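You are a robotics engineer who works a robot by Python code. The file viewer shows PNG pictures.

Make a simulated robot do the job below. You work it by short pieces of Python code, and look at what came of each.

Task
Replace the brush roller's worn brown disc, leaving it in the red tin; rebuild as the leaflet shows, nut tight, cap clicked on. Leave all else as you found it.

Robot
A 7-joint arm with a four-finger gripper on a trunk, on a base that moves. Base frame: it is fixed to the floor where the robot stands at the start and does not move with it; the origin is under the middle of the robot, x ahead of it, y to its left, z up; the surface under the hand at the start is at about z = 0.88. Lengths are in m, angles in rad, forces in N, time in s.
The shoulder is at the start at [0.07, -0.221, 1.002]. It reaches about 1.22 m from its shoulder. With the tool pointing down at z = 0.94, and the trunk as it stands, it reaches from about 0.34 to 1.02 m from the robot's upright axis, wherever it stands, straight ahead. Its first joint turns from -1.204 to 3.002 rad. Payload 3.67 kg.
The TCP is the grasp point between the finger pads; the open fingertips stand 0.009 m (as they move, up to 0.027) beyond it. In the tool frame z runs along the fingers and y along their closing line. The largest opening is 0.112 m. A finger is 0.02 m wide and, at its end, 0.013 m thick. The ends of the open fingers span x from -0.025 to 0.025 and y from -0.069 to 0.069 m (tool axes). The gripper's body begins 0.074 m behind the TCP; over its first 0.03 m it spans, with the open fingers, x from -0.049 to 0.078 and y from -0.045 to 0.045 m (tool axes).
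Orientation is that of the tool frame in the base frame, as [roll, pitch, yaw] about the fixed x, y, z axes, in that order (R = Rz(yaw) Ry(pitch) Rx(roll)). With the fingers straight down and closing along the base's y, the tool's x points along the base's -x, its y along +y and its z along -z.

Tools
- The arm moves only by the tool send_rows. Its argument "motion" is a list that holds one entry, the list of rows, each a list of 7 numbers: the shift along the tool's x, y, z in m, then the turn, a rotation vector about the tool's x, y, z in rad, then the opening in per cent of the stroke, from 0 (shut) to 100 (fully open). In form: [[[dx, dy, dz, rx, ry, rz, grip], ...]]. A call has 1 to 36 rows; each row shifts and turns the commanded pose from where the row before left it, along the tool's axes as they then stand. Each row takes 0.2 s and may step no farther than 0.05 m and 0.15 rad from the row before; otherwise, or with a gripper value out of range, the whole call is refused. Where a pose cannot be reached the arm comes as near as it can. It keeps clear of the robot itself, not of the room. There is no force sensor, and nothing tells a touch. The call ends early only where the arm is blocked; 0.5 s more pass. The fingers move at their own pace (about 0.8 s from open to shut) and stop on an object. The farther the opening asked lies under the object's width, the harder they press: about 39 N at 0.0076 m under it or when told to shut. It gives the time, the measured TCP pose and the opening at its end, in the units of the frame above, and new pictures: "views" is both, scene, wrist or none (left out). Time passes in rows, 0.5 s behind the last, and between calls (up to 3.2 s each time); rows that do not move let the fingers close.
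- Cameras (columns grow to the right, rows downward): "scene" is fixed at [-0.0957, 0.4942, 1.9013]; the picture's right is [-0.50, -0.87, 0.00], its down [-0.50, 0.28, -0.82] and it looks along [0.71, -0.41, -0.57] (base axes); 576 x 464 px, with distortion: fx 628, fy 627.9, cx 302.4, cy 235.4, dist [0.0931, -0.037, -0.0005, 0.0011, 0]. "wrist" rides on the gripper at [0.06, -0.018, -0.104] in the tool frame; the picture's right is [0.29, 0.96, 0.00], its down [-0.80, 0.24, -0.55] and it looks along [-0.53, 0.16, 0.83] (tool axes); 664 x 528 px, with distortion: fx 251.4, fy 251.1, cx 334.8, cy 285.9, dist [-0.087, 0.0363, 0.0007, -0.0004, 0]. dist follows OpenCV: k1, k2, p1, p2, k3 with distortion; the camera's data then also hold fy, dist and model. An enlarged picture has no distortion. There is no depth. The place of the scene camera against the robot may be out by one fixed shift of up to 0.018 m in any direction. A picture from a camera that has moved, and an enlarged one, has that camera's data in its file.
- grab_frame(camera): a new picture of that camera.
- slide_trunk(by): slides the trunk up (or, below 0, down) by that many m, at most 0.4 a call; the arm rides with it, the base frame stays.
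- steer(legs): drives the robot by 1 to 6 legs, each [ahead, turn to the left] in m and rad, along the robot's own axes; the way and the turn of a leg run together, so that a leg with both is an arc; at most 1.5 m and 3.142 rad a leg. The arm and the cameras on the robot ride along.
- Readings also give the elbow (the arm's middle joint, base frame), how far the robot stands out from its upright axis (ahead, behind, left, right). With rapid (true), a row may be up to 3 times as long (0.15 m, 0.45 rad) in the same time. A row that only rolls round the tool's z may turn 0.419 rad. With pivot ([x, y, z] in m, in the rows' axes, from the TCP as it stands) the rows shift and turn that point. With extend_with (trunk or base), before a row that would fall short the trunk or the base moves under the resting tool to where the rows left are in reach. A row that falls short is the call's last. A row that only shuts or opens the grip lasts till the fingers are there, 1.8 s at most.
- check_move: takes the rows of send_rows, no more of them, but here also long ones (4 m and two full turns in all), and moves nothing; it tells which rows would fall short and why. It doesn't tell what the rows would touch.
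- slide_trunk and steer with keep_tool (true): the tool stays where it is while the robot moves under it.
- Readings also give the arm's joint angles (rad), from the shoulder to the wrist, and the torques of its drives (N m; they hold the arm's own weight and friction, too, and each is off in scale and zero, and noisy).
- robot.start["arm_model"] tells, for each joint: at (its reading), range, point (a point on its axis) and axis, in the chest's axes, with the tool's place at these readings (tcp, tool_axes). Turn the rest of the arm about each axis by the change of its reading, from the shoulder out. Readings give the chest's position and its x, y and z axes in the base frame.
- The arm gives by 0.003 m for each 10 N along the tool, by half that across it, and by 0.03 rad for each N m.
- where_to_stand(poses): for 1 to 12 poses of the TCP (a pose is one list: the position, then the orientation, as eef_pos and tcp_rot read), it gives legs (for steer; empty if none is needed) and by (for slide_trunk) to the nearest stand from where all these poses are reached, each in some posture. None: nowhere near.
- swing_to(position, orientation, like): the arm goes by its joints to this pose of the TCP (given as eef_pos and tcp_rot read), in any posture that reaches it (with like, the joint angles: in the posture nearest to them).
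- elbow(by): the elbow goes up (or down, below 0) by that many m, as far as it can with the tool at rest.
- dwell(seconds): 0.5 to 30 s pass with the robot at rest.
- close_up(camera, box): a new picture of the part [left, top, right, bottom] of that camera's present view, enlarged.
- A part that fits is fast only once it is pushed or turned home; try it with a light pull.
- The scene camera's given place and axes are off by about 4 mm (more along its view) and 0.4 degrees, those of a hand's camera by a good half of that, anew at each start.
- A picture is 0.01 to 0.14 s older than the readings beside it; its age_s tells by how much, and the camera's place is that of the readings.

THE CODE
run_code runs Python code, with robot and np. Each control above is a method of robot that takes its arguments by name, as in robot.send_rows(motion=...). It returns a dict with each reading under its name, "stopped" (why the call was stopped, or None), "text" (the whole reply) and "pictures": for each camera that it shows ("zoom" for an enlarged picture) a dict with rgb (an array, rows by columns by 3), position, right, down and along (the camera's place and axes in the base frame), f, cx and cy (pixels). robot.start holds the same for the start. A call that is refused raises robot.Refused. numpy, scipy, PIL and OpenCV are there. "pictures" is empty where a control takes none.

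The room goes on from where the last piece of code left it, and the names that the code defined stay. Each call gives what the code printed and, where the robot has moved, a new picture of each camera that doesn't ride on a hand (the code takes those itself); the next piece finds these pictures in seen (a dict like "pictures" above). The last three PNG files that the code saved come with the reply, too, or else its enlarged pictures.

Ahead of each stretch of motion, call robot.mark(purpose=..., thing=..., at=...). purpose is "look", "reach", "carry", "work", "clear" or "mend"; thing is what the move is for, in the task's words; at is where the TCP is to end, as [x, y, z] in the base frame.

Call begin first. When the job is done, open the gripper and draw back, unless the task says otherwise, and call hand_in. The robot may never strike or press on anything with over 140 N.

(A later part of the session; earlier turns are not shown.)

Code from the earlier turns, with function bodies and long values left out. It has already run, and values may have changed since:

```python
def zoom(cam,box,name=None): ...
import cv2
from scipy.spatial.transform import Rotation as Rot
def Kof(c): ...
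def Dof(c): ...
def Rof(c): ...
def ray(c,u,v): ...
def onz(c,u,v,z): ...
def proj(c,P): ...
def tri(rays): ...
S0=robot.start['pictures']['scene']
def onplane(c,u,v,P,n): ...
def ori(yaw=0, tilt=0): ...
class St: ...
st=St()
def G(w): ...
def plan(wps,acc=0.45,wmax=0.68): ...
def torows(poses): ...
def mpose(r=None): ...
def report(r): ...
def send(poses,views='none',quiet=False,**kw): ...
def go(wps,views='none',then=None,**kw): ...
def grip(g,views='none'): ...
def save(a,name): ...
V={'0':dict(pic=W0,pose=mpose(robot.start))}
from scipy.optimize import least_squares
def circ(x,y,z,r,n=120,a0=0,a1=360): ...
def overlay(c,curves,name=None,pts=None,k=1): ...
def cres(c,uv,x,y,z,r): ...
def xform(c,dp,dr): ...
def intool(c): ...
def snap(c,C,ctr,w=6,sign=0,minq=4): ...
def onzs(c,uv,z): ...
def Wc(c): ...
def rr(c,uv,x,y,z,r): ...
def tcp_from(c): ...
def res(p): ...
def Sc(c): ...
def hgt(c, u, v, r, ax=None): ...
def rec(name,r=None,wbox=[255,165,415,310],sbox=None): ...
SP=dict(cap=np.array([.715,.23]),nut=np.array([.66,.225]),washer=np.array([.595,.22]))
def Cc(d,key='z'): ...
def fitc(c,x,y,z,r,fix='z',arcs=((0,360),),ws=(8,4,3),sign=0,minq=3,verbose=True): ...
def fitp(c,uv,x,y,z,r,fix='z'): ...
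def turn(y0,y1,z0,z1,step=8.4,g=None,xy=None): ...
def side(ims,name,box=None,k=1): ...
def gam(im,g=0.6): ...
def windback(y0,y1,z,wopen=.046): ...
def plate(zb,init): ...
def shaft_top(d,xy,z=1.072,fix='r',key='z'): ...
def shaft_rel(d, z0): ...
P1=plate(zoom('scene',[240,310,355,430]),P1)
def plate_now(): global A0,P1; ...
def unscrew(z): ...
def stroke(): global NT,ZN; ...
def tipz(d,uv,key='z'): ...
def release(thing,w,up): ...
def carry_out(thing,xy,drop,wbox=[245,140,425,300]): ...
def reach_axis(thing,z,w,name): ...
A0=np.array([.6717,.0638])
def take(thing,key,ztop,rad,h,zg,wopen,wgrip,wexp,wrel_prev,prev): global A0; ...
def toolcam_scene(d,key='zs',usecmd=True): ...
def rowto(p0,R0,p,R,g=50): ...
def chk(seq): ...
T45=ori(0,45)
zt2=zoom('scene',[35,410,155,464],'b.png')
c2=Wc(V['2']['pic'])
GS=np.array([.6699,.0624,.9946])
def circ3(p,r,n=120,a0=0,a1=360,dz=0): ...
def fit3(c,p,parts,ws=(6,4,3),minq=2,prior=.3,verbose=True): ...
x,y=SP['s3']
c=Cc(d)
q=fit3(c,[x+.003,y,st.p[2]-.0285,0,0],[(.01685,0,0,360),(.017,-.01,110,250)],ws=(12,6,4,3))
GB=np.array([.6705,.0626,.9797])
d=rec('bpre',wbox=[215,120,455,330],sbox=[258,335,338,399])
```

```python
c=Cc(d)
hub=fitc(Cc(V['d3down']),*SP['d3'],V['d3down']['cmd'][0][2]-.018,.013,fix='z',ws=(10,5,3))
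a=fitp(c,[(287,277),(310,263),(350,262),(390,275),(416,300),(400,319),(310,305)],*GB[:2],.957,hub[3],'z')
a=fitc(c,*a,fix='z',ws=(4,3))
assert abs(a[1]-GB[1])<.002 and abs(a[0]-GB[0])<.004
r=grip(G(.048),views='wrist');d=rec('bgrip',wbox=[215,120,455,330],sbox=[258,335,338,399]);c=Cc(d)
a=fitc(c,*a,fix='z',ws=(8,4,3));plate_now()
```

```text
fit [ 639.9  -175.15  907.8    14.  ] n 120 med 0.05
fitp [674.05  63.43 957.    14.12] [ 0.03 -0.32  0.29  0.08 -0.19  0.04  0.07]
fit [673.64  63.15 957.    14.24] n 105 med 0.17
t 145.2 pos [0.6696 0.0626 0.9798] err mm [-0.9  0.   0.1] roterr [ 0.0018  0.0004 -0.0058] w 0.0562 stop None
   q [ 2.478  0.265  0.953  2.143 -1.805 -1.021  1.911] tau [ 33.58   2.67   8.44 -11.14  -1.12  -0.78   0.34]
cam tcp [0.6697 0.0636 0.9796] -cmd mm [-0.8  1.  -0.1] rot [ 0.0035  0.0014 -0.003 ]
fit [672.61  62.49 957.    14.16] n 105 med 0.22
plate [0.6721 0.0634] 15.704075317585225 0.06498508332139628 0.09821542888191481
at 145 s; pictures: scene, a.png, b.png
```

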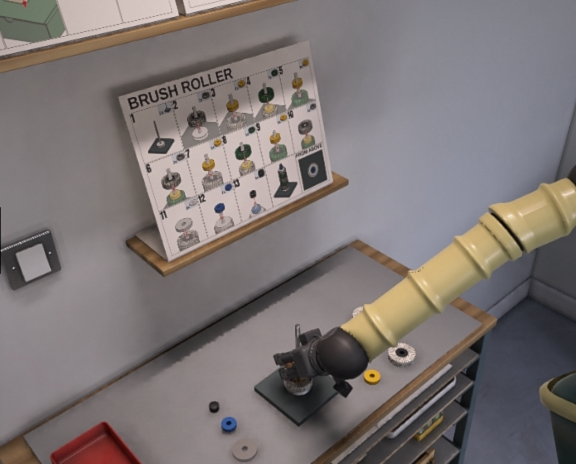

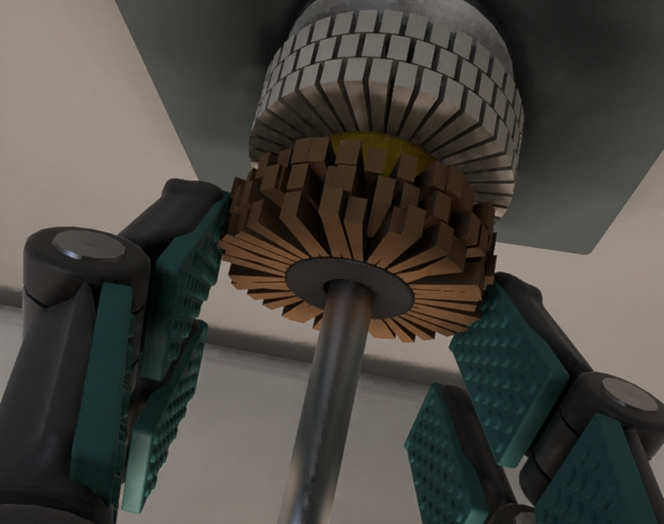

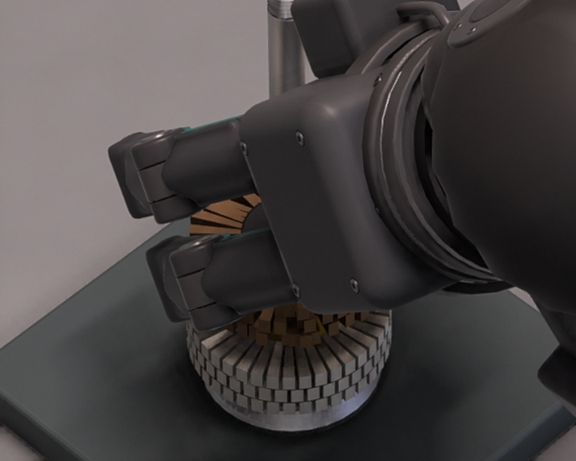

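```python
cs=Sc(zt2);C=[]
for a_,b_ in (((329,196),(535,320.5)),((77,355),(595,323.5)),((513,408),(584,243.5))):
    p_,e_=tri([ray(cs,*a_),ray(c2,*b_)]);print(p_,np.array(e_)*1e3);C.append(p_)
zr_=np.mean([p_[2] for p_ in C])
far=onzs(cs,[(100,331),(305,202)],zr_);right=onzs(cs,[(355,210),(505,392)],zr_);left=onzs(cs,[(82,375),(130,455)],zr_);near=onzs(cs,[(500,428),(452,459)],zr_)
t=far[1]-far[0];t/=np.linalg.norm(t);n=np.array([-t[1],t[0],0]);print('yaw',np.degrees(np.arctan2(n[1],n[0])))
print(far@n,near@n,right@t,left@t)
TIN=(n*(far@n+near@n).mean()/2+t*(right@t+left@t).mean()/2)[:2];TY=np.degrees(np.arctan2(n[1],n[0]));print(TIN,zr_)
robot.mark(purpose='carry',thing='worn brown disc',at=[*TIN,0.933])
r=go([dict(p=[GB[0]+.0003,GB[1],1.0],v=.06),dict(p=[GB[0]+.0005,GB[1],1.118],v=.11),dict(p=[GB[0],GB[1],1.138],v=.15,r=.018),dict(p=[TIN[0]-.005,TIN[1],1.125],R=ori(TY,45),r=.07),dict(p=[TIN[0]-.002,TIN[1],0.985])],views='wrist')
d=rec('btin',wbox=[150,60,520,350],sbox=[35,380,155,464]);save(d['pic'],'c.png');plate_now();print(r['elbow'])
```

```text
[0.7664 0.4301 0.9227] [0.2123 0.2123]
[0.7424 0.5308 0.9228] [0.3018 0.3018]
[0.6378 0.3976 0.9225] [1.5332 1.5332]
yaw 13.733463162651558
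[0.8508 0.8508] [0.7118 0.7127] [-0.2319 -0.2335] [-0.342  -0.3447]
[0.6908 0.4653] 0.9226978037554936
t 150.1 pos [0.6892 0.4664 0.9816] err mm [ 0.4  1.1 -3.4] roterr [ 0.001  -0.0024 -0.0007] w 0.0562 stop None
   q [ 2.225 -0.326  1.216  1.398 -1.665 -1.077  1.597] tau [ 39.18  19.13  10.54 -13.05  -1.33  -0.24   0.52]
cam tcp [0.6894 0.4674 0.9838] -cmd mm [ 0.6  2.1 -1.2] rot [ 0.0002 -0.0007  0.0004]
plate [0.6719 0.0633] 15.538670588201537 0.06508902610832787 0.15592355654973217
[0.4608, -0.0228, 1.2842]
at 150 s; pictures: scene, a.png, b.png, c.png
```

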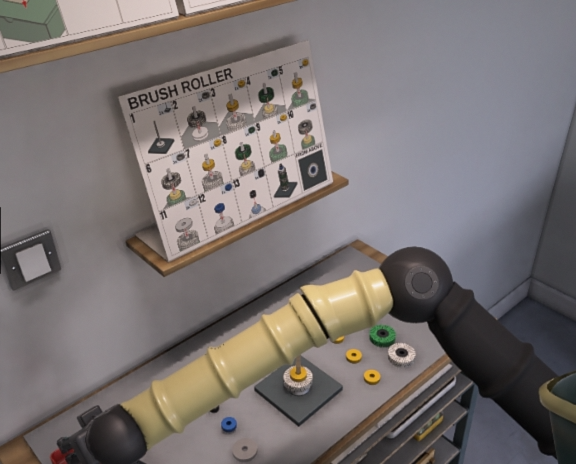

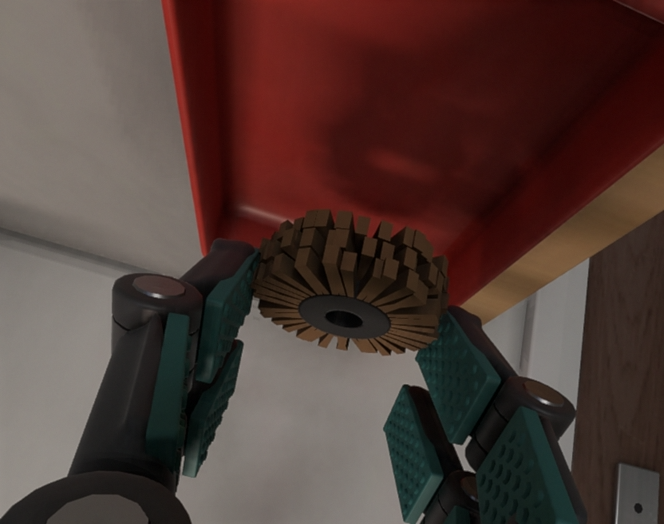

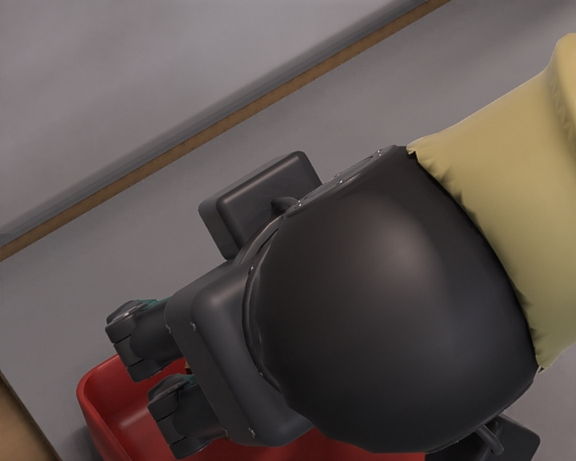

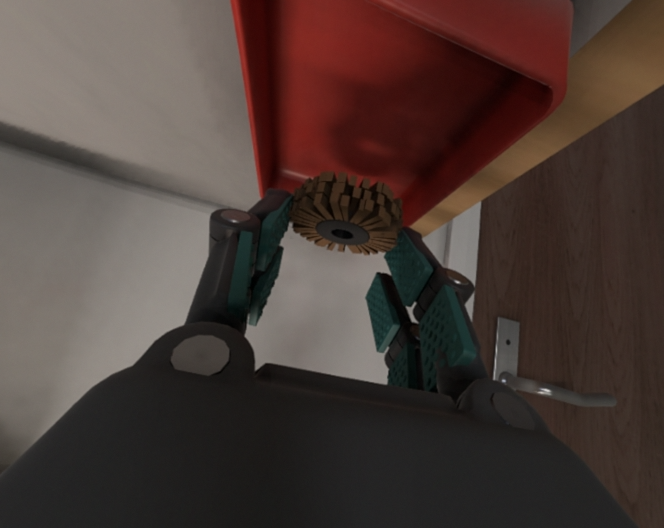

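```python
c=Cc(d,'pic')
for nm,uv in (('right rim outer',[(236,20),(256,170)]),('left rim outer',[(540,124),(440,205)]),('near rim',[(440,36),(530,76)])):
    P=onzs(c,uv,.9227+.002)-st.p;print(nm,np.round(P@n*1e3),np.round(-P@t*1e3) if t[1]<0 else np.round(P@t*1e3))
print(t)
q=fit3(Cc(d),[*(st.p+.003*n)[:2],st.p[2]-.0227,0,0],[(.014,0,0,360)],ws=(10,6,3))
```

```text
right rim outer [-50.  29.] [-56. -58.]
left rim outer [-56.   6.] [54. 54.]
near rim [-67. -67.] [ 6. 37.]
[ 0.2374 -0.9714  0.    ]
fit3 [691.02 465.76 962.19] tilt deg [-0.1 -1.1] med 0.08 122
at 150 s; pictures: none, as the robot has not moved
```

```python
pt=st.p+t*.0013+n*.002
r=go([dict(p=[pt[0],pt[1],0.946],v=.10),dict(p=[pt[0],pt[1],0.9342],v=.035)],views='wrist')
d=rec('bdown',wbox=[150,60,520,350],sbox=[35,380,155,464]);save(d['pic'],'c.png');print(r['elbow'])
```

```text
t 151.6 pos [0.6922 0.465  0.9328] err mm [ 1.2  0.5 -1.4] roterr [ 0.001  -0.0024 -0.0027] w 0.0562 stop None
   q [ 2.189 -0.346  1.162  1.421 -1.717 -1.038  1.667] tau [ 38.77  17.23  10.89 -12.3   -1.18  -0.48   0.34]
cam tcp [0.692  0.4656 0.9339] -cmd mm [ 0.9  1.1 -0.3] rot [ 0.0012  0.0012 -0.0009]
[0.4669, -0.0156, 1.266]
at 152 s; pictures: scene, a.png, b.png, c.png
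```

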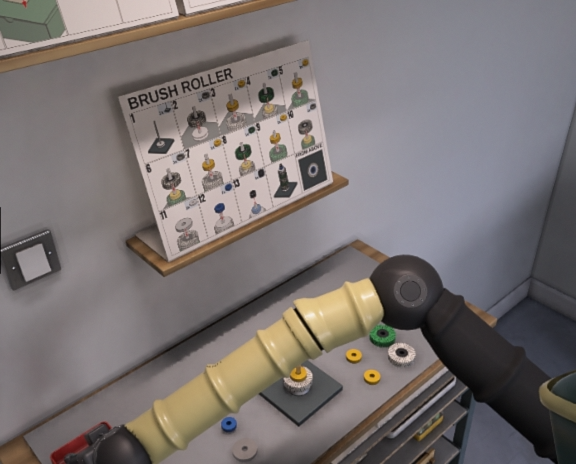

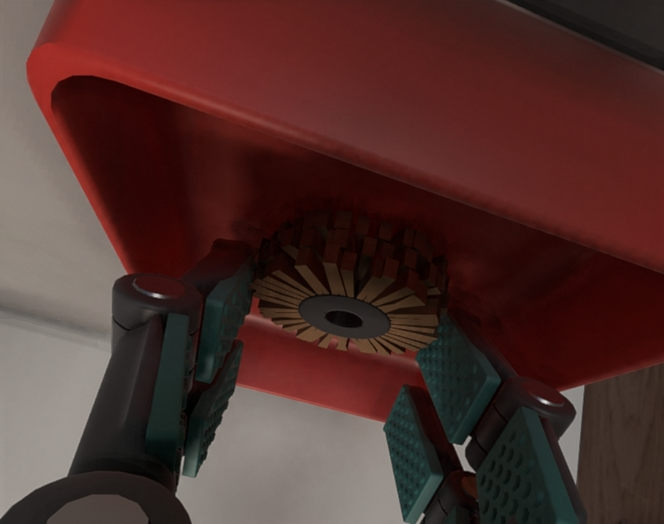

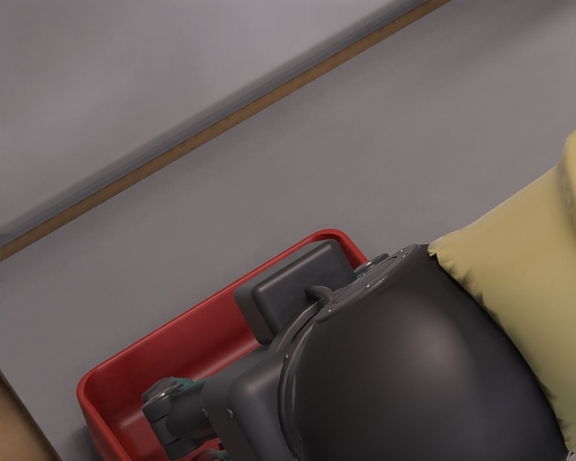

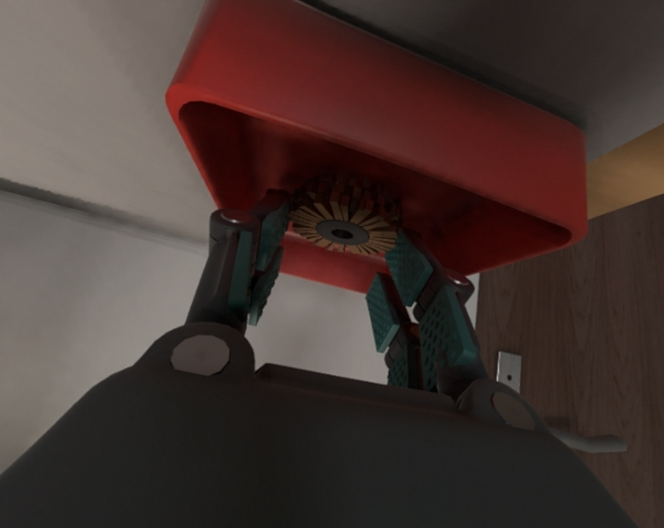

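```python
cz=Wc(V['2']['zsp'])
a=fitp(cz,[(313,360),(345,265),(450,162),(580,125),(650,180),(580,315),(390,415)],.556,.43,.907,.029,'z')
hb=fitp(cz,[(398,318),(440,243),(530,208),(561,240),(520,305),(430,346)],.556,.43,.907,.014,'z')
SPARE=hb[:2].copy()
release('worn brown disc',.066,.06)
p=st.p.copy();GP=np.array([SPARE[0]-.001*n[0],SPARE[1],0.9305])
robot.mark(purpose='reach',thing='new green disc',at=list(GP))
r=go([dict(p=p+[0,0,.07],v=.12,r=.025),dict(p=GP-n*.03+[0,0,.075],r=.025,g=G(.082),gat=.2),dict(p=GP-n*.03+[0,0,.035],v=.12)],views='wrist')
d=rec('sppre',wbox=[200,60,480,290],sbox=[35,380,155,464]);save(d['pic'],'c.png');print(r['elbow'])
```

```text
fitp [559.61 424.91 907.    28.83] [-0.54 -0.21  1.01 -0.58 -0.17  0.18  0.3 ]
fitp [559.73 425.78 907.    13.9 ] [-0.26  0.44 -0.39  0.09  0.14 -0.03]
t 154.6 pos [0.5303 0.4181 0.9649] err mm [ 0.7 -0.6 -0.6] roterr [-0.0007 -0.0018 -0.0012] w 0.0819 stop None
   q [ 2.368 -0.284  1.3    1.777 -1.691 -1.148  1.922] tau [ 29.42  20.53  10.14 -12.23  -1.15  -0.61   0.43]
cam tcp [0.5316 0.4193 0.9661] -cmd mm [2.  0.6 0.6] rot [ 0.0028 -0.0001  0.0002]
[0.4163, -0.0402, 1.3451]
at 155 s; pictures: scene, a.png, b.png, c.png
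```

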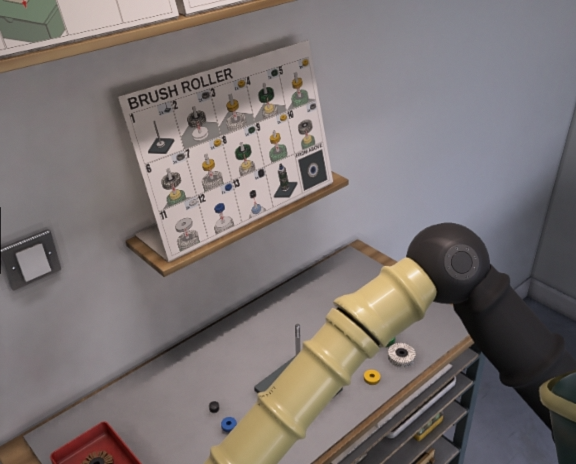

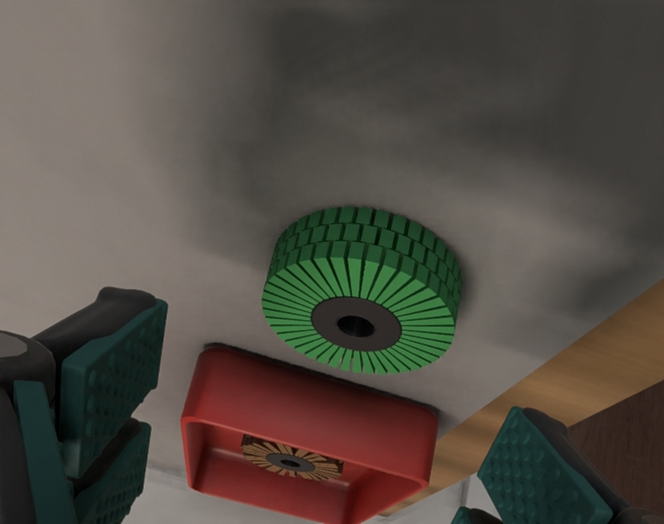

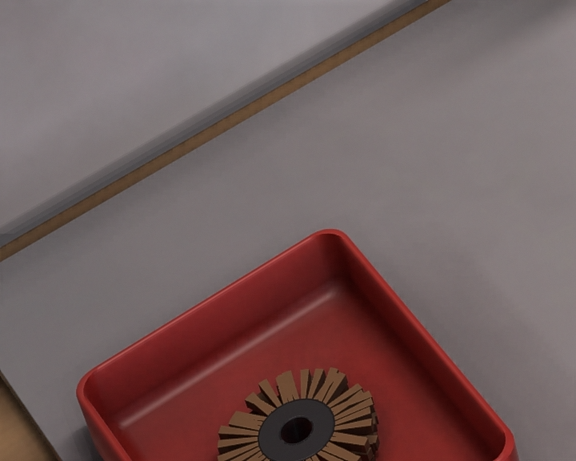

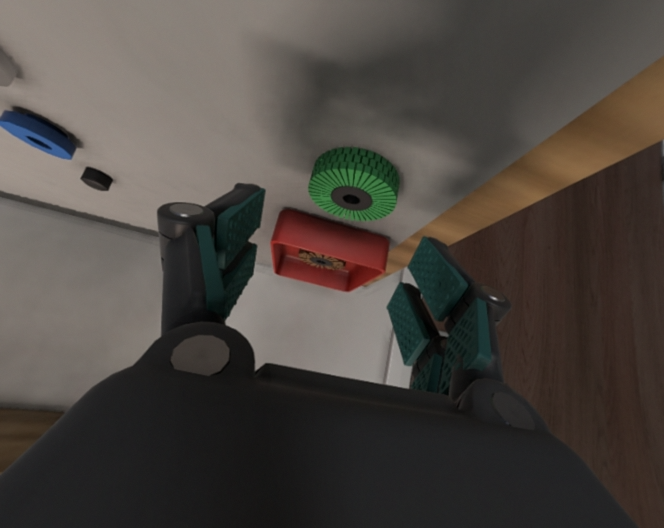

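```python
c=Cc(d)
hb=fitc(c,*SPARE,.907,.014,fix='r',ws=(10,5,3));hz=fitc(c,*SPARE,.907,.014,fix='z',ws=(10,5,3))
e=fitc(c,*hz[:3],.0288,fix='r',ws=(8,5,3));ez=fitc(c,*hz[:3],.0288,fix='z',ws=(8,5,3))
print('bottom',hgt(c,362,206,.0289,hb[:2]))
overlay(c,[circ(*hb),circ(*e),circ(e[0],e[1],e[2]-.016,.0289,a0=110,a1=280)],'a.png',k=1.5);
```

```text
fit [545.71 423.05 914.14  14.  ] n 116 med 0.33
fit [556.22 427.67 907.    14.35] n 98 med 0.36
fit [556.74 429.99 905.35  28.8 ] n 118 med 0.13
fit [554.29 428.98 907.    28.28] n 118 med 0.12
bottom 0.9019901438471787
at 155 s; pictures: a.png
```

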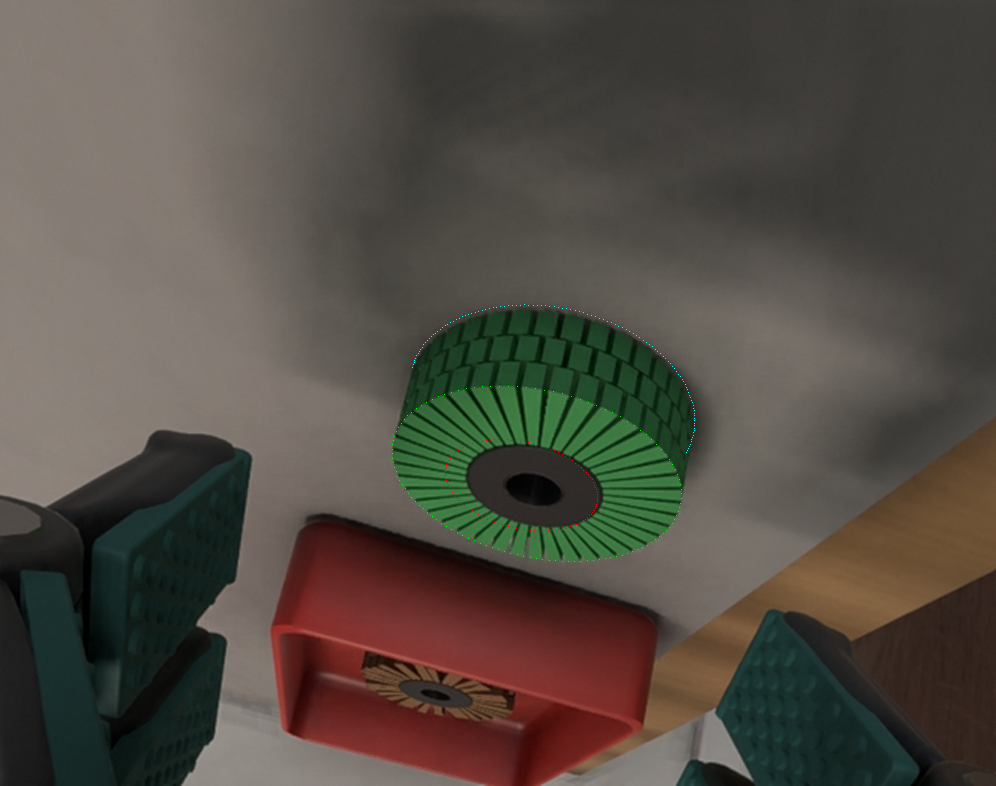

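```python
hb=fitc(c,*e[:3],.014,fix='r',ws=(5,3,3));hz=fitc(c,*ez[:3],.014,fix='z',ws=(5,3,3))
ctr=(hb[:3]+e[:3]+hz[:3]+ez[:3])/4;print(ctr)
assert np.linalg.norm(hb[:3]-e[:3])<.004
GP=np.array([ctr[0],ctr[1],ctr[2]+.0232])+n*.0003
robot.mark(purpose='reach',thing='new green disc',at=list(GP))
r=go([dict(p=GP-n*.012+[0,0,.014],v=.1,r=.008),dict(p=GP,v=.05)],then=G(.049),views='wrist')
d=rec('spgrip',wbox=[215,120,455,330],sbox=[35,380,155,464]);c=Cc(d)
q=fit3(c,[*ctr,0,0],[(.014,0,0,360),(.0288,0,120,270),(.0288,0,-50,70)],ws=(10,6,3));print((q[:3]-st.p)*1e3)
overlay(c,[circ3(q,.014),circ3(q,.0288)],'c.png',k=1.5);
```

```text
fit [556.57 429.92 905.71  14.  ] n 120 med 0.1
fit [554.64 429.13 907.    13.8 ] n 120 med 0.11
[0.5556 0.4295 0.9063]
t 156.7 pos [0.5573 0.4301 0.9286] err mm [ 1.4  0.5 -0.9] roterr [ 0.0008 -0.0015 -0.0017] w 0.0566 stop None
   q [ 2.264 -0.304  1.276  1.73  -1.775 -1.169  1.918] tau [ 32.55  18.85  10.63 -10.46  -1.27  -0.59   0.42]
cam tcp [0.5559 0.4297 0.9283] -cmd mm [ 0.   0.2 -1.2] rot [0.0009 0.0001 0.0005]
fit3 [557.7  429.92 906.16] tilt deg [ 0.1 -0.5] med 0.14 209
[  1.8478   0.347  -23.3075]
at 157 s; pictures: scene, a.png, b.png, c.png
```

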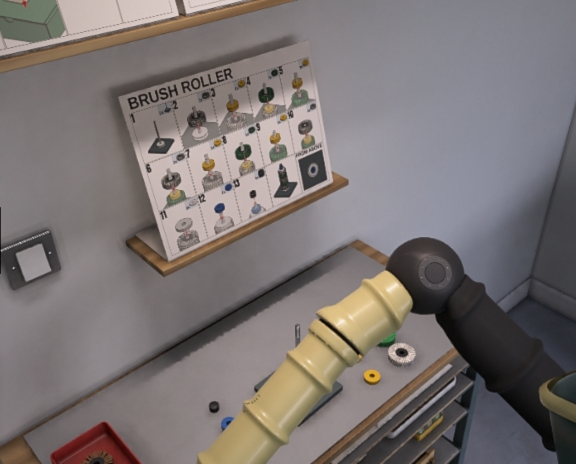

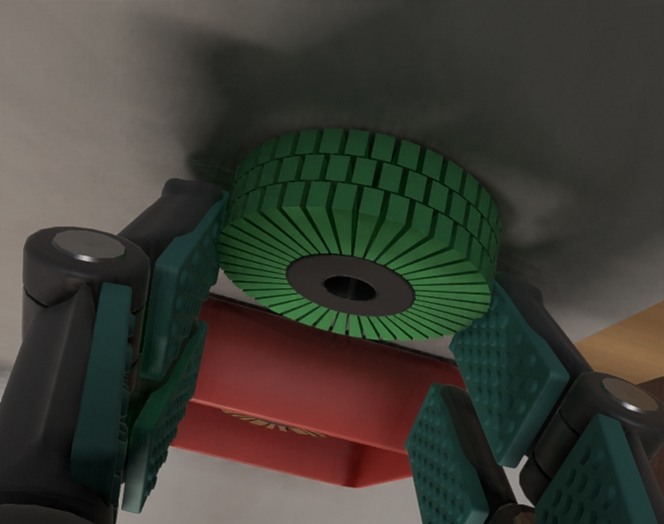

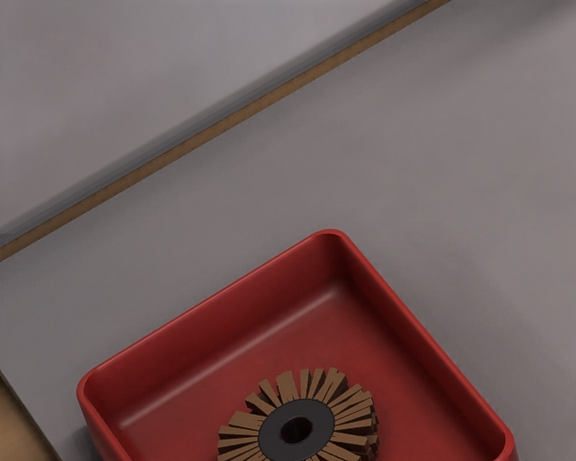

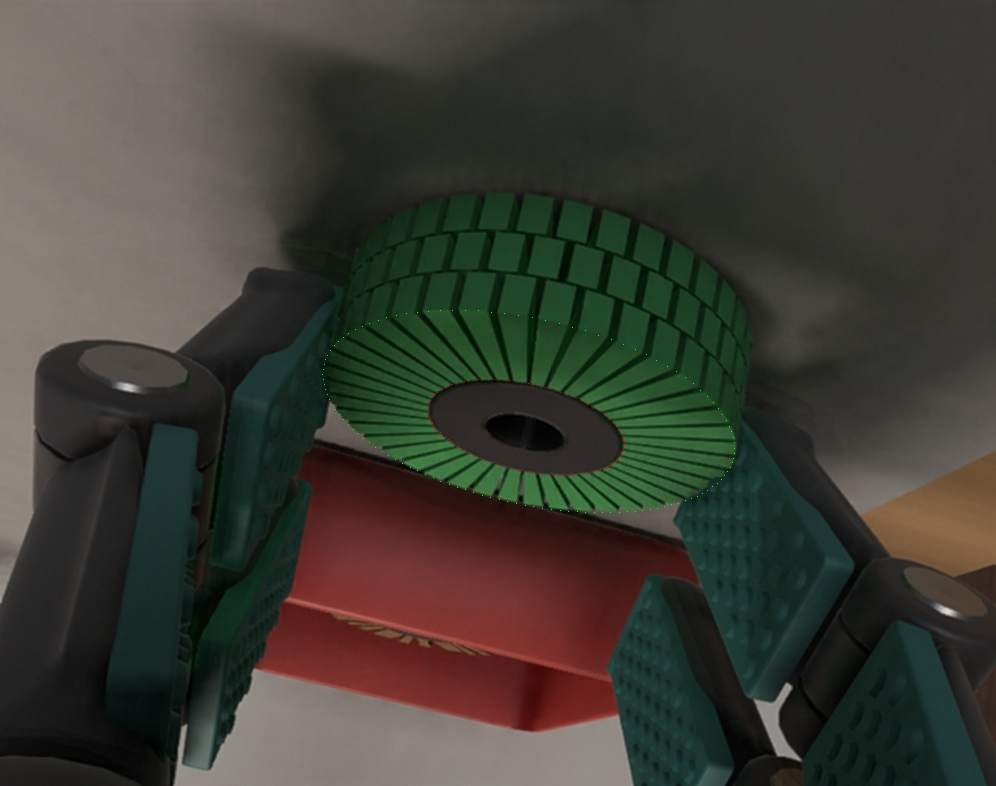

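```python
robot.mark(purpose='carry',thing='new green disc',at=[.6708,.0627,.981])
p=st.p.copy();H=np.array([.6708,.0627,1.122])
r=go([dict(p=p+[0,0,.03],v=.1),dict(p=[p[0]+.01,p[1]-.02,1.145],r=.08),dict(p=[H[0],H[1],1.145],R=T45,r=.018),dict(p=H,v=.06)],views='wrist')
d=rec('n1hover',wbox=[235,100,455,300],sbox=[263,295,333,351]);c=Cc(d)
q=fit3(c,[*(st.p+[.002,0,-.0233]),0,0],[(.014,0,0,360),(.0288,0,120,250),(.0288,0,-60,60)],ws=(10,6,3));print((q[:3]-st.p)*1e3)
overlay(c,[circ3(q,.014),circ3(q,.0288),circ(*q[:2],1.072,.004),circ(*q[:2],1.04,.005)],'c.png',k=1.5);plate_now()
```

```text
t 161.1 pos [0.6694 0.0624 1.1226] err mm [-1.4 -0.3  0.6] roterr [-0.0004 -0.0016 -0.002 ] w 0.0566 stop None
   q [ 2.41   0.414  1.267  2.019 -1.651 -1.297  1.611] tau [ 34.78  -0.18  11.38 -11.64  -1.36  -0.29   0.43]
cam tcp [0.6694 0.0635 1.1226] -cmd mm [-1.4  0.8  0.6] rot [ 0.001  -0.      0.0005]
fit3 [ 672.12   62.52 1098.89] tilt deg [-0.1 -0. ] med 0.15 203
[  1.3221  -0.1837 -23.1055]
plate [0.6721 0.0634] 15.639753547666826 0.06492680851013376 0.07665941498338769
at 161 s; pictures: scene, a.png, b.png, c.png
```

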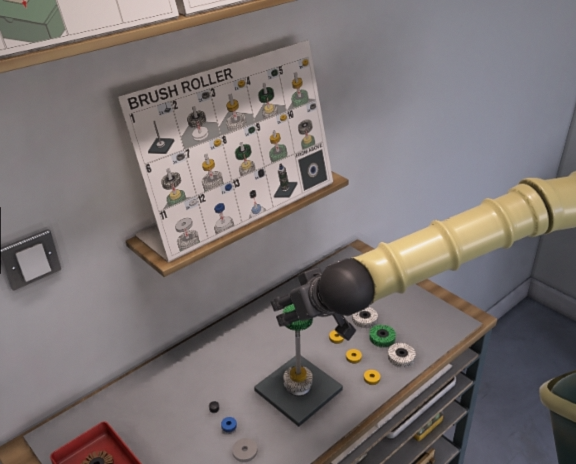

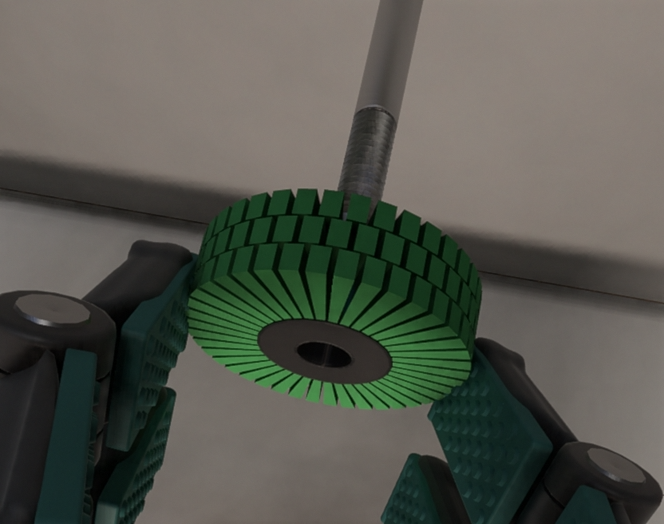

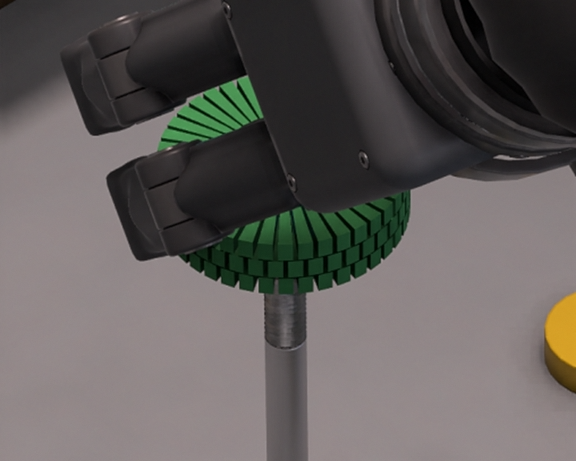

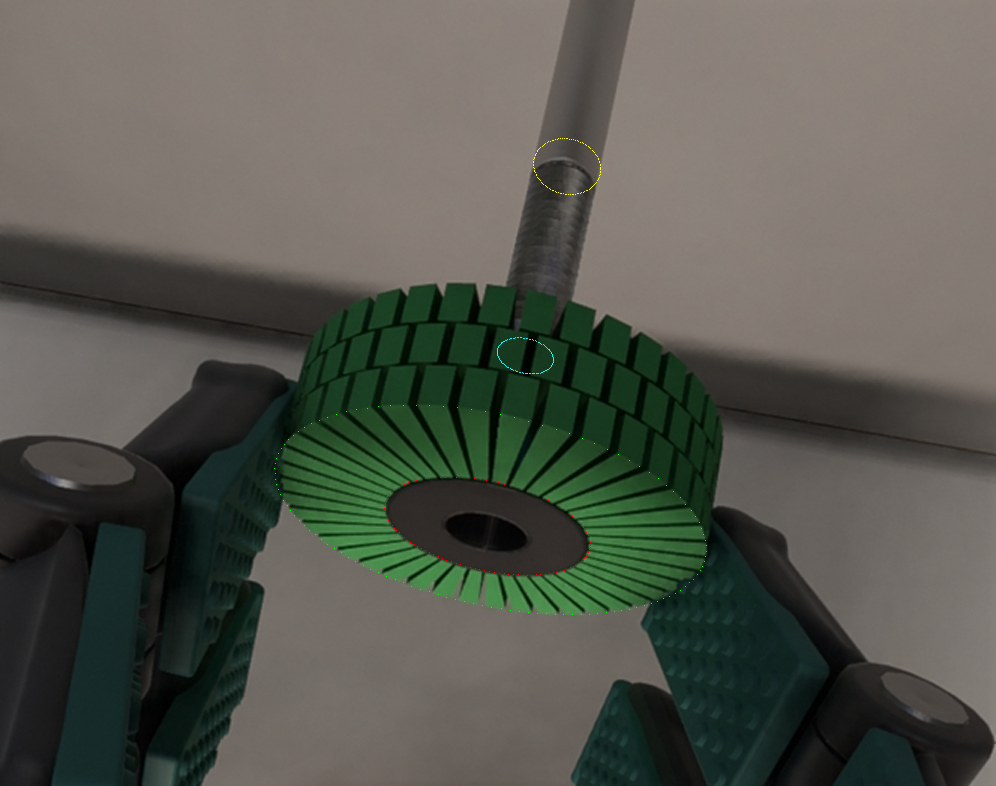

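```python
cs=Sc(d['zs']);e=fitc(cs,*P1[:2],1.099,.0288,fix='zr',arcs=((0,70),(130,250)),ws=(8,4,3));print('disc-axis mm',(e[:2]-P1[:2])*1e3)
r=go([dict(p=[H[0],H[1],1.104],v=.03)],views='wrist')
d=rec('n1in',wbox=[235,100,455,300],sbox=[263,295,333,351]);c=Cc(d)
q=fit3(c,[*(st.p+[.0013,0,-.0231]),0,0],[(.014,0,0,360),(.0288,0,120,250),(.0288,0,-60,60)],ws=(10,6,3));print((q[:3]-st.p)*1e3)
```

```text
fit [ 672.64   62.67 1099.     28.8 ] n 47 med 0.09
disc-axis mm [ 0.4944 -0.7603]
t 162.7 pos [0.6692 0.0644 1.1023] err mm [-1.6  1.7 -1.7] roterr [-0.0018 -0.0016 -0.0012] w 0.0566 stop None
   q [ 2.391  0.408  1.257  2.039 -1.681 -1.29   1.641] tau [ 35.08   1.04  12.59 -12.83  -1.63  -0.06   0.4 ]
cam tcp [0.6702 0.0636 1.1044] -cmd mm [-0.6  0.9  0.4] rot [ 0.0014 -0.0017  0.0025]
fit3 [ 672.27   62.54 1080.83] tilt deg [-0.1 -0. ] med 0.15 204
[  1.4706  -0.1619 -23.1723]
at 163 s; pictures: scene, a.png, b.png
```

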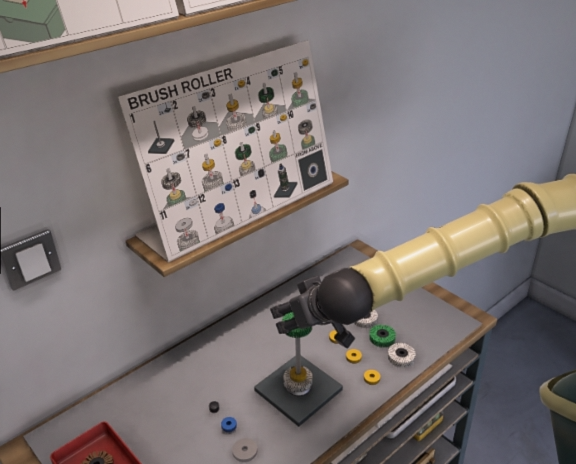

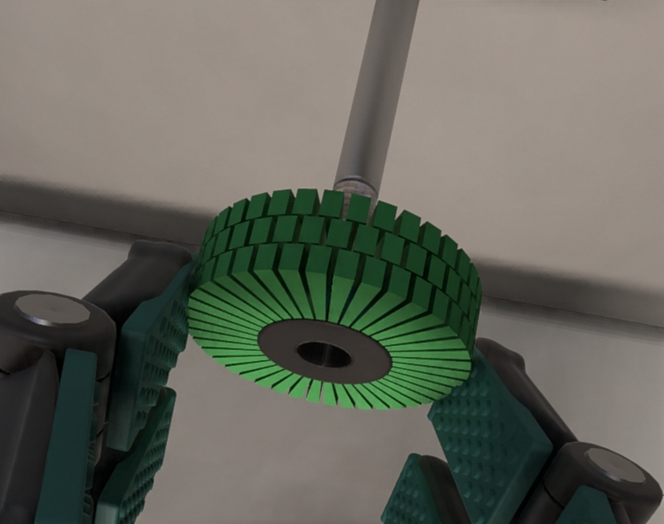

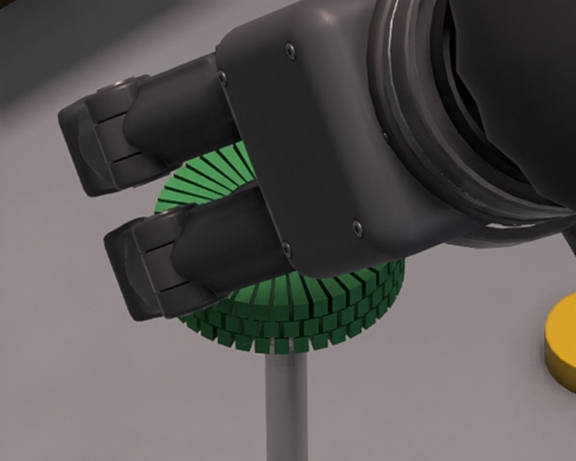

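```python
r=go([dict(p=[.671,.0623,0.995],v=.09),dict(p=[.671,.0623,0.9803],v=.035)],views='wrist')
d=rec('n1seat',wbox=[215,120,455,330],sbox=[258,335,338,399]);c=Cc(d)
q=fit3(c,[*(st.p+[.0013,0,-.0231]),0,0],[(.014,0,0,360),(.0288,0,120,250),(.0288,0,-60,60)],ws=(10,6,3));print((q[:3]-st.p)*1e3);plate_now()
side([V['bgrip']['z']['rgb'],d['z']['rgb']],'c.png',[150,0,560,420],1.3)
```

```text
t 164.9 pos [0.6698 0.0631 0.9797] err mm [-1.2  0.8 -0.6] roterr [-0.0004 -0.0016 -0.002 ] w 0.0566 stop None
   q [ 2.278  0.374  1.155  2.143 -1.888 -1.244  1.838] tau [36.72  1.35 11.83 -9.09 -1.5  -0.51  0.4 ]
cam tcp [0.6705 0.0648 0.9818] -cmd mm [-0.5  2.5  1.5] rot [ 0.0013 -0.0021  0.0015]
fit3 [672.72  62.17 957.  ] tilt deg [-0.1  0.1] med 0.17 180
[  1.7207  -0.131  -23.2963]
plate [0.6722 0.0633] 15.82485932572988 0.06504819027059039 0.0898473972839181
at 165 s; pictures: scene, a.png, b.png, c.png
```

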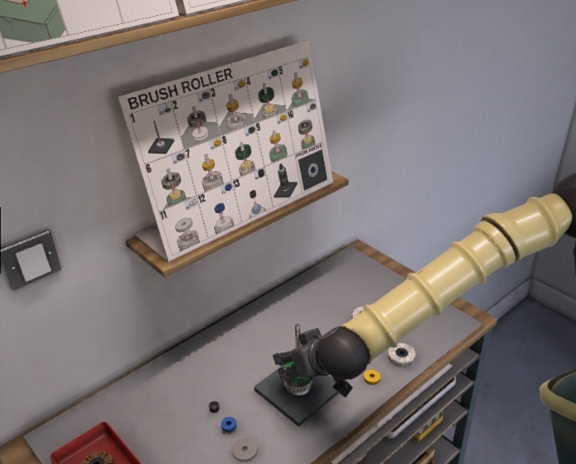

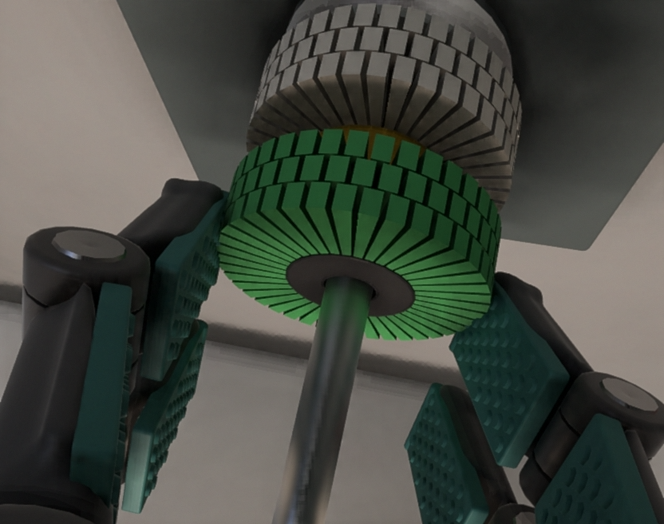

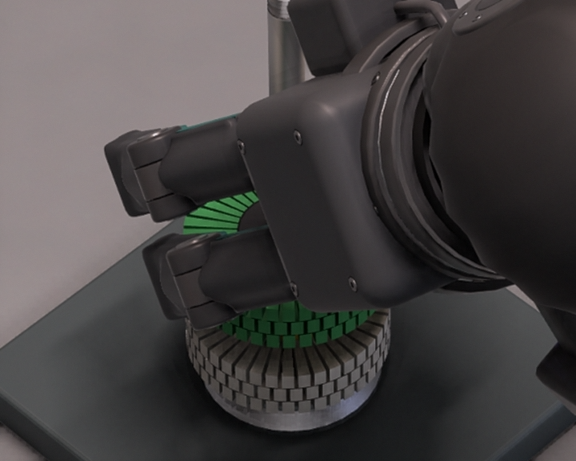

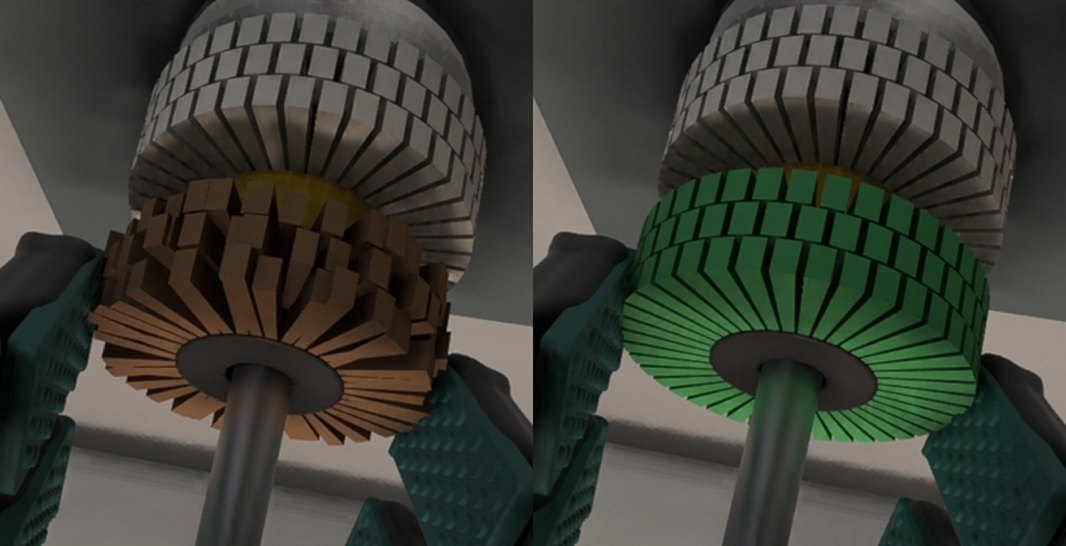

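```python
def scene_part(xy,z,r,half=22,name=None):
    u,v=proj(Sc(S0),[*xy,z])[0];u,v=int(u),int(v)
    zz=zoom('scene',[u-half,max(0,v-half),u+half,min(464,v+half)],name);return fitc(Sc(zz),*xy,z,r,fix='zr',ws=(25,10,4,3))
for k,z_,r_ in (('s3',.9012,.01685),('s2',.9012,.01685),('s1',.9012,.01685),('d3',.9072,.0288),('d2',.9072,.0288),('washer',.8992,.023)):
    print(k,SP[k]);scene_part(SP[k],z_,r_)
release('new green disc',.076,.05)
x,y=SP['s3'];G3=np.array([x+.0005,y,0.9296])
robot.mark(purpose='reach',thing='third spacer',at=list(G3))
r=go([dict(p=[.602,.0623,1.049],v=.14,r=.03),dict(p=[x-.015,y,0.995],r=.035,g=G(.052),gat=.1),dict(p=G3+[-.002,0,.02],v=.14),dict(p=G3,v=.05)],views='wrist')
d=rec('s3pre2',wbox=[235,130,435,310]);c=Cc(d)
a=fitc(c,x+.001,y,.9012,.01685,fix='r',ws=(12,5,3));az=fitc(c,x+.001,y,.9012,.01685,fix='z',ws=(12,5,3))
overlay(c,[circ(*a)],'c.png');
```

```text
s3 [ 0.62  -0.085]
fit [620.15 -83.17 901.2   16.85] n 120 med 0.08
s2 [ 0.69  -0.085]
Traceback (most recent call last):
  File "code18", line 9, in fitc
    f=least_squares(F,p[free],loss='cauchy',f_scale=.15,x_scale=1e-3);p[free]=f.x
  File "code18", line 8, in F
    pp=p.copy();pp[free]=q;return rr(c,E,*pp)*1e3
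                                  ~~^^^^^^^^^
  File "code11", line 43, in rr
    def rr(c,uv,x,y,z,r): return np.hypot(*(onzs(c,uv,z)[:,:2]-[x,y]).T)-r
                                            ~~~~^^^^^^^^
  File "code11", line 37, in onzs
    p=cv2.undistortPointsIter(np.array(uv,float).reshape(-1,1,2),Kof(c),Dof(c),None,None,(3,100,1e-9))[:,0]
      ~~~~~~~~~~~~~~~~~~~~~~~^^^^^^^^^^^^^^^^^^^^^^^^^^^^^^^^^^^^^^^^^^^^^^^^^^^^^^^^^^^^^^^^^^^^^^^^^
cv2.error: OpenCV(4.12.0) /io/opencv/modules/calib3d/src/undistort.dispatch.cpp:347: error: (-215:Assertion failed) CV_IS_MAT(_src) && CV_IS_MAT(_dst) && (_src->rows == 1 || _src->cols == 1) && (_dst->rows == 1 || _dst->cols == 1) && _src->cols + _src->rows - 1 == _dst->rows + _dst->cols - 1 && (CV_MAT_TYPE(_src->type) == CV_32FC2 || CV_MAT_TYPE(_src->type) == CV_64FC2) && (CV_MAT_TYPE(_dst->type) == CV_32FC2 || CV_MAT_TYPE(_dst->type) == CV_64FC2) in function 'cvUndistortPointsInternal'
at 165 s; pictures: 282_zoom.png, 283_zoom.png
```

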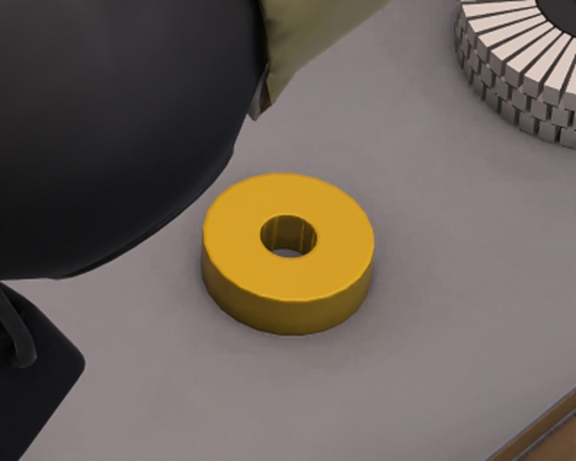

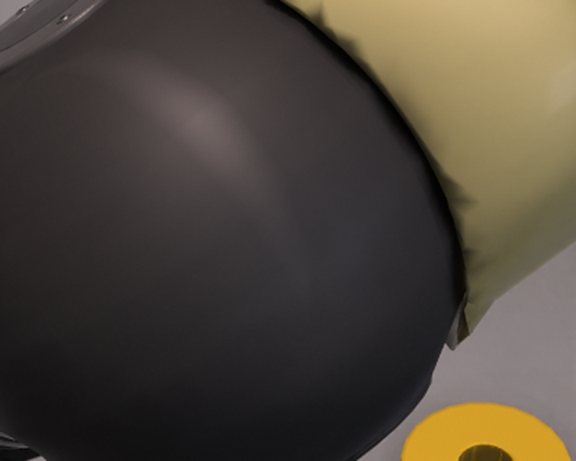

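```python
release('new green disc',.076,.05)
x,y=SP['s3'];G3=np.array([x+.0005,y,0.9296])
robot.mark(purpose='reach',thing='third spacer',at=list(G3))
r=go([dict(p=[.602,.0623,1.049],v=.14,r=.03),dict(p=[x-.015,y,0.995],r=.035,g=G(.052),gat=.1),dict(p=G3+[-.002,0,.02],v=.14),dict(p=G3,v=.05)],views='wrist')
d=rec('s3pre2',wbox=[235,130,435,310]);c=Cc(d)
a=fitc(c,x+.001,y,.9012,.01685,fix='r',ws=(12,5,3));az=fitc(c,x+.001,y,.9012,.01685,fix='z',ws=(12,5,3))
overlay(c,[circ(*a)],'c.png');
```

```text
t 168.6 pos [ 0.6199 -0.0846  0.9272] err mm [-0.6  0.4 -2.4] roterr [ 0.0011 -0.0036 -0.0045] w 0.0525 stop None
   q [ 2.276  0.686  1.047  2.417 -2.066 -1.257  1.833] tau [32.9  -7.31 11.95 -6.67 -1.28 -0.47  0.33]
cam tcp [ 0.6199 -0.0831  0.9294] -cmd mm [-0.6  1.9 -0.2] rot [ 0.0025 -0.0031 -0.0044]
fit [622.88 -86.19 899.76  16.85] n 120 med 0.02
fit [620.06 -86.56 901.2   16.45] n 120 med 0.04
at 169 s; pictures: scene, a.png, b.png, c.png
```

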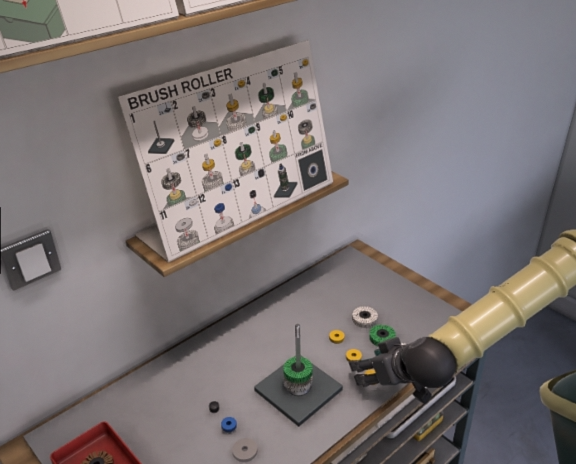

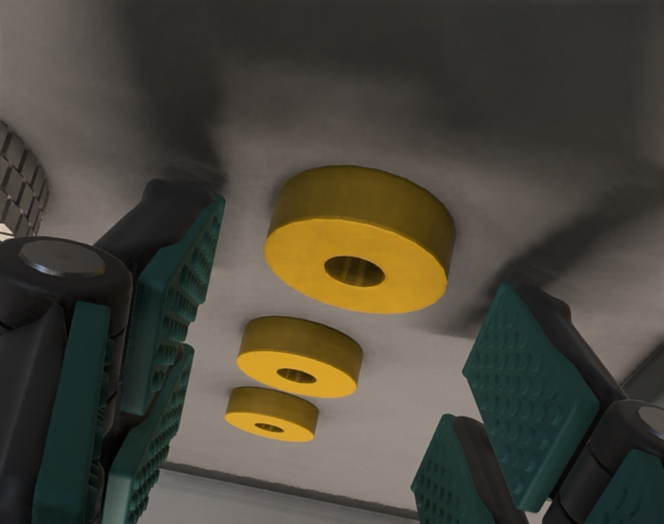

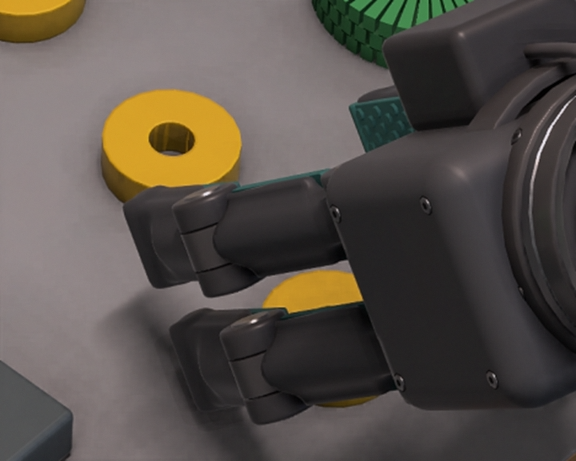

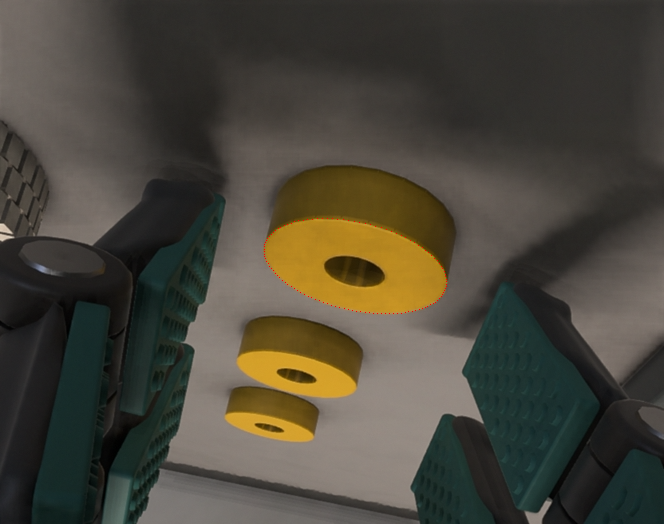

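```python
r=go([dict(p=G3+[.0017,-.001,-.0013],v=.03)],then=G(.028),views='wrist')
d=rec('s3grip2',wbox=[235,130,435,310]);c=Cc(d);save(d['z'],'c.png')
SPC=[(.01685,0,0,360),(.017,-.01,110,250)]
q=fit3(c,[*(st.p+[.001,0,-.0285]),0,0],SPC,ws=(12,6,4,3));print((q[:3]-st.p)*1e3)
assert abs(r['grip_width']-.032)<.0015
robot.mark(purpose='carry',thing='third spacer',at=[.6708,.0625,.996])
p=st.p.copy();H=np.array([.6708,.0625,1.122])
r=go([dict(p=p+[0,0,.03],v=.1),dict(p=[p[0],p[1],1.143],r=.06),dict(p=[H[0],H[1],1.143],r=.018),dict(p=H,v=.06)],views='wrist')
d=rec('s3hover',wbox=[235,130,435,310],sbox=[263,295,333,351]);c=Cc(d)
q=fit3(c,[*(st.p+[.001,0,-.0285]),0,0],SPC,ws=(12,6,4,3));print((q[:3]-st.p)*1e3)
s=fitc(c,*A0,1.072,.004,fix='z',ws=(10,5,3));plate_now()
```

```text
t 169.8 pos [ 0.6205 -0.0847  0.9268] err mm [-1.7  1.3 -1.5] roterr [ 0.0032 -0.0026 -0.0033] w 0.0316 stop None
   q [ 2.274  0.689  1.044  2.417 -2.07  -1.253  1.831] tau [32.14 -7.95 11.15 -6.27 -1.3  -0.63  0.43]
cam tcp [ 0.6187 -0.087   0.9276] -cmd mm [-3.5 -1.  -0.7] rot [ 0.0034 -0.0018 -0.0017]
fit3 [624.43 -85.9  899.42] tilt deg [-0.2 -0.3] med 0.07 168
[  2.2342   0.1021 -28.8825]
t 172.8 pos [0.6678 0.0648 1.1219] err mm [-3.   2.3 -0.1] roterr [ 0.0025 -0.0046 -0.003 ] w 0.0316 stop None
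   q [ 2.431  0.405  1.244  2.021 -1.642 -1.276  1.621] tau [ 33.86   0.5   11.4  -12.03  -1.56  -0.45   0.49]
cam tcp [0.6682 0.0657 1.1225] -cmd mm [-2.6  3.2  0.5] rot [ 0.0036 -0.0022 -0.0036]
fit3 [ 674.04   62.65 1092.39] tilt deg [-0.1 -1.7] med 0.14 168
[  3.242    0.1532 -29.6102]
fit [ 669.67   62.11 1072.      3.23] n 100 med 0.15
plate [0.6722 0.0635] 15.642836262026057 0.06492141407249817 0.07582346284177449
at 173 s; pictures: scene, c.png, a.png, b.png
```

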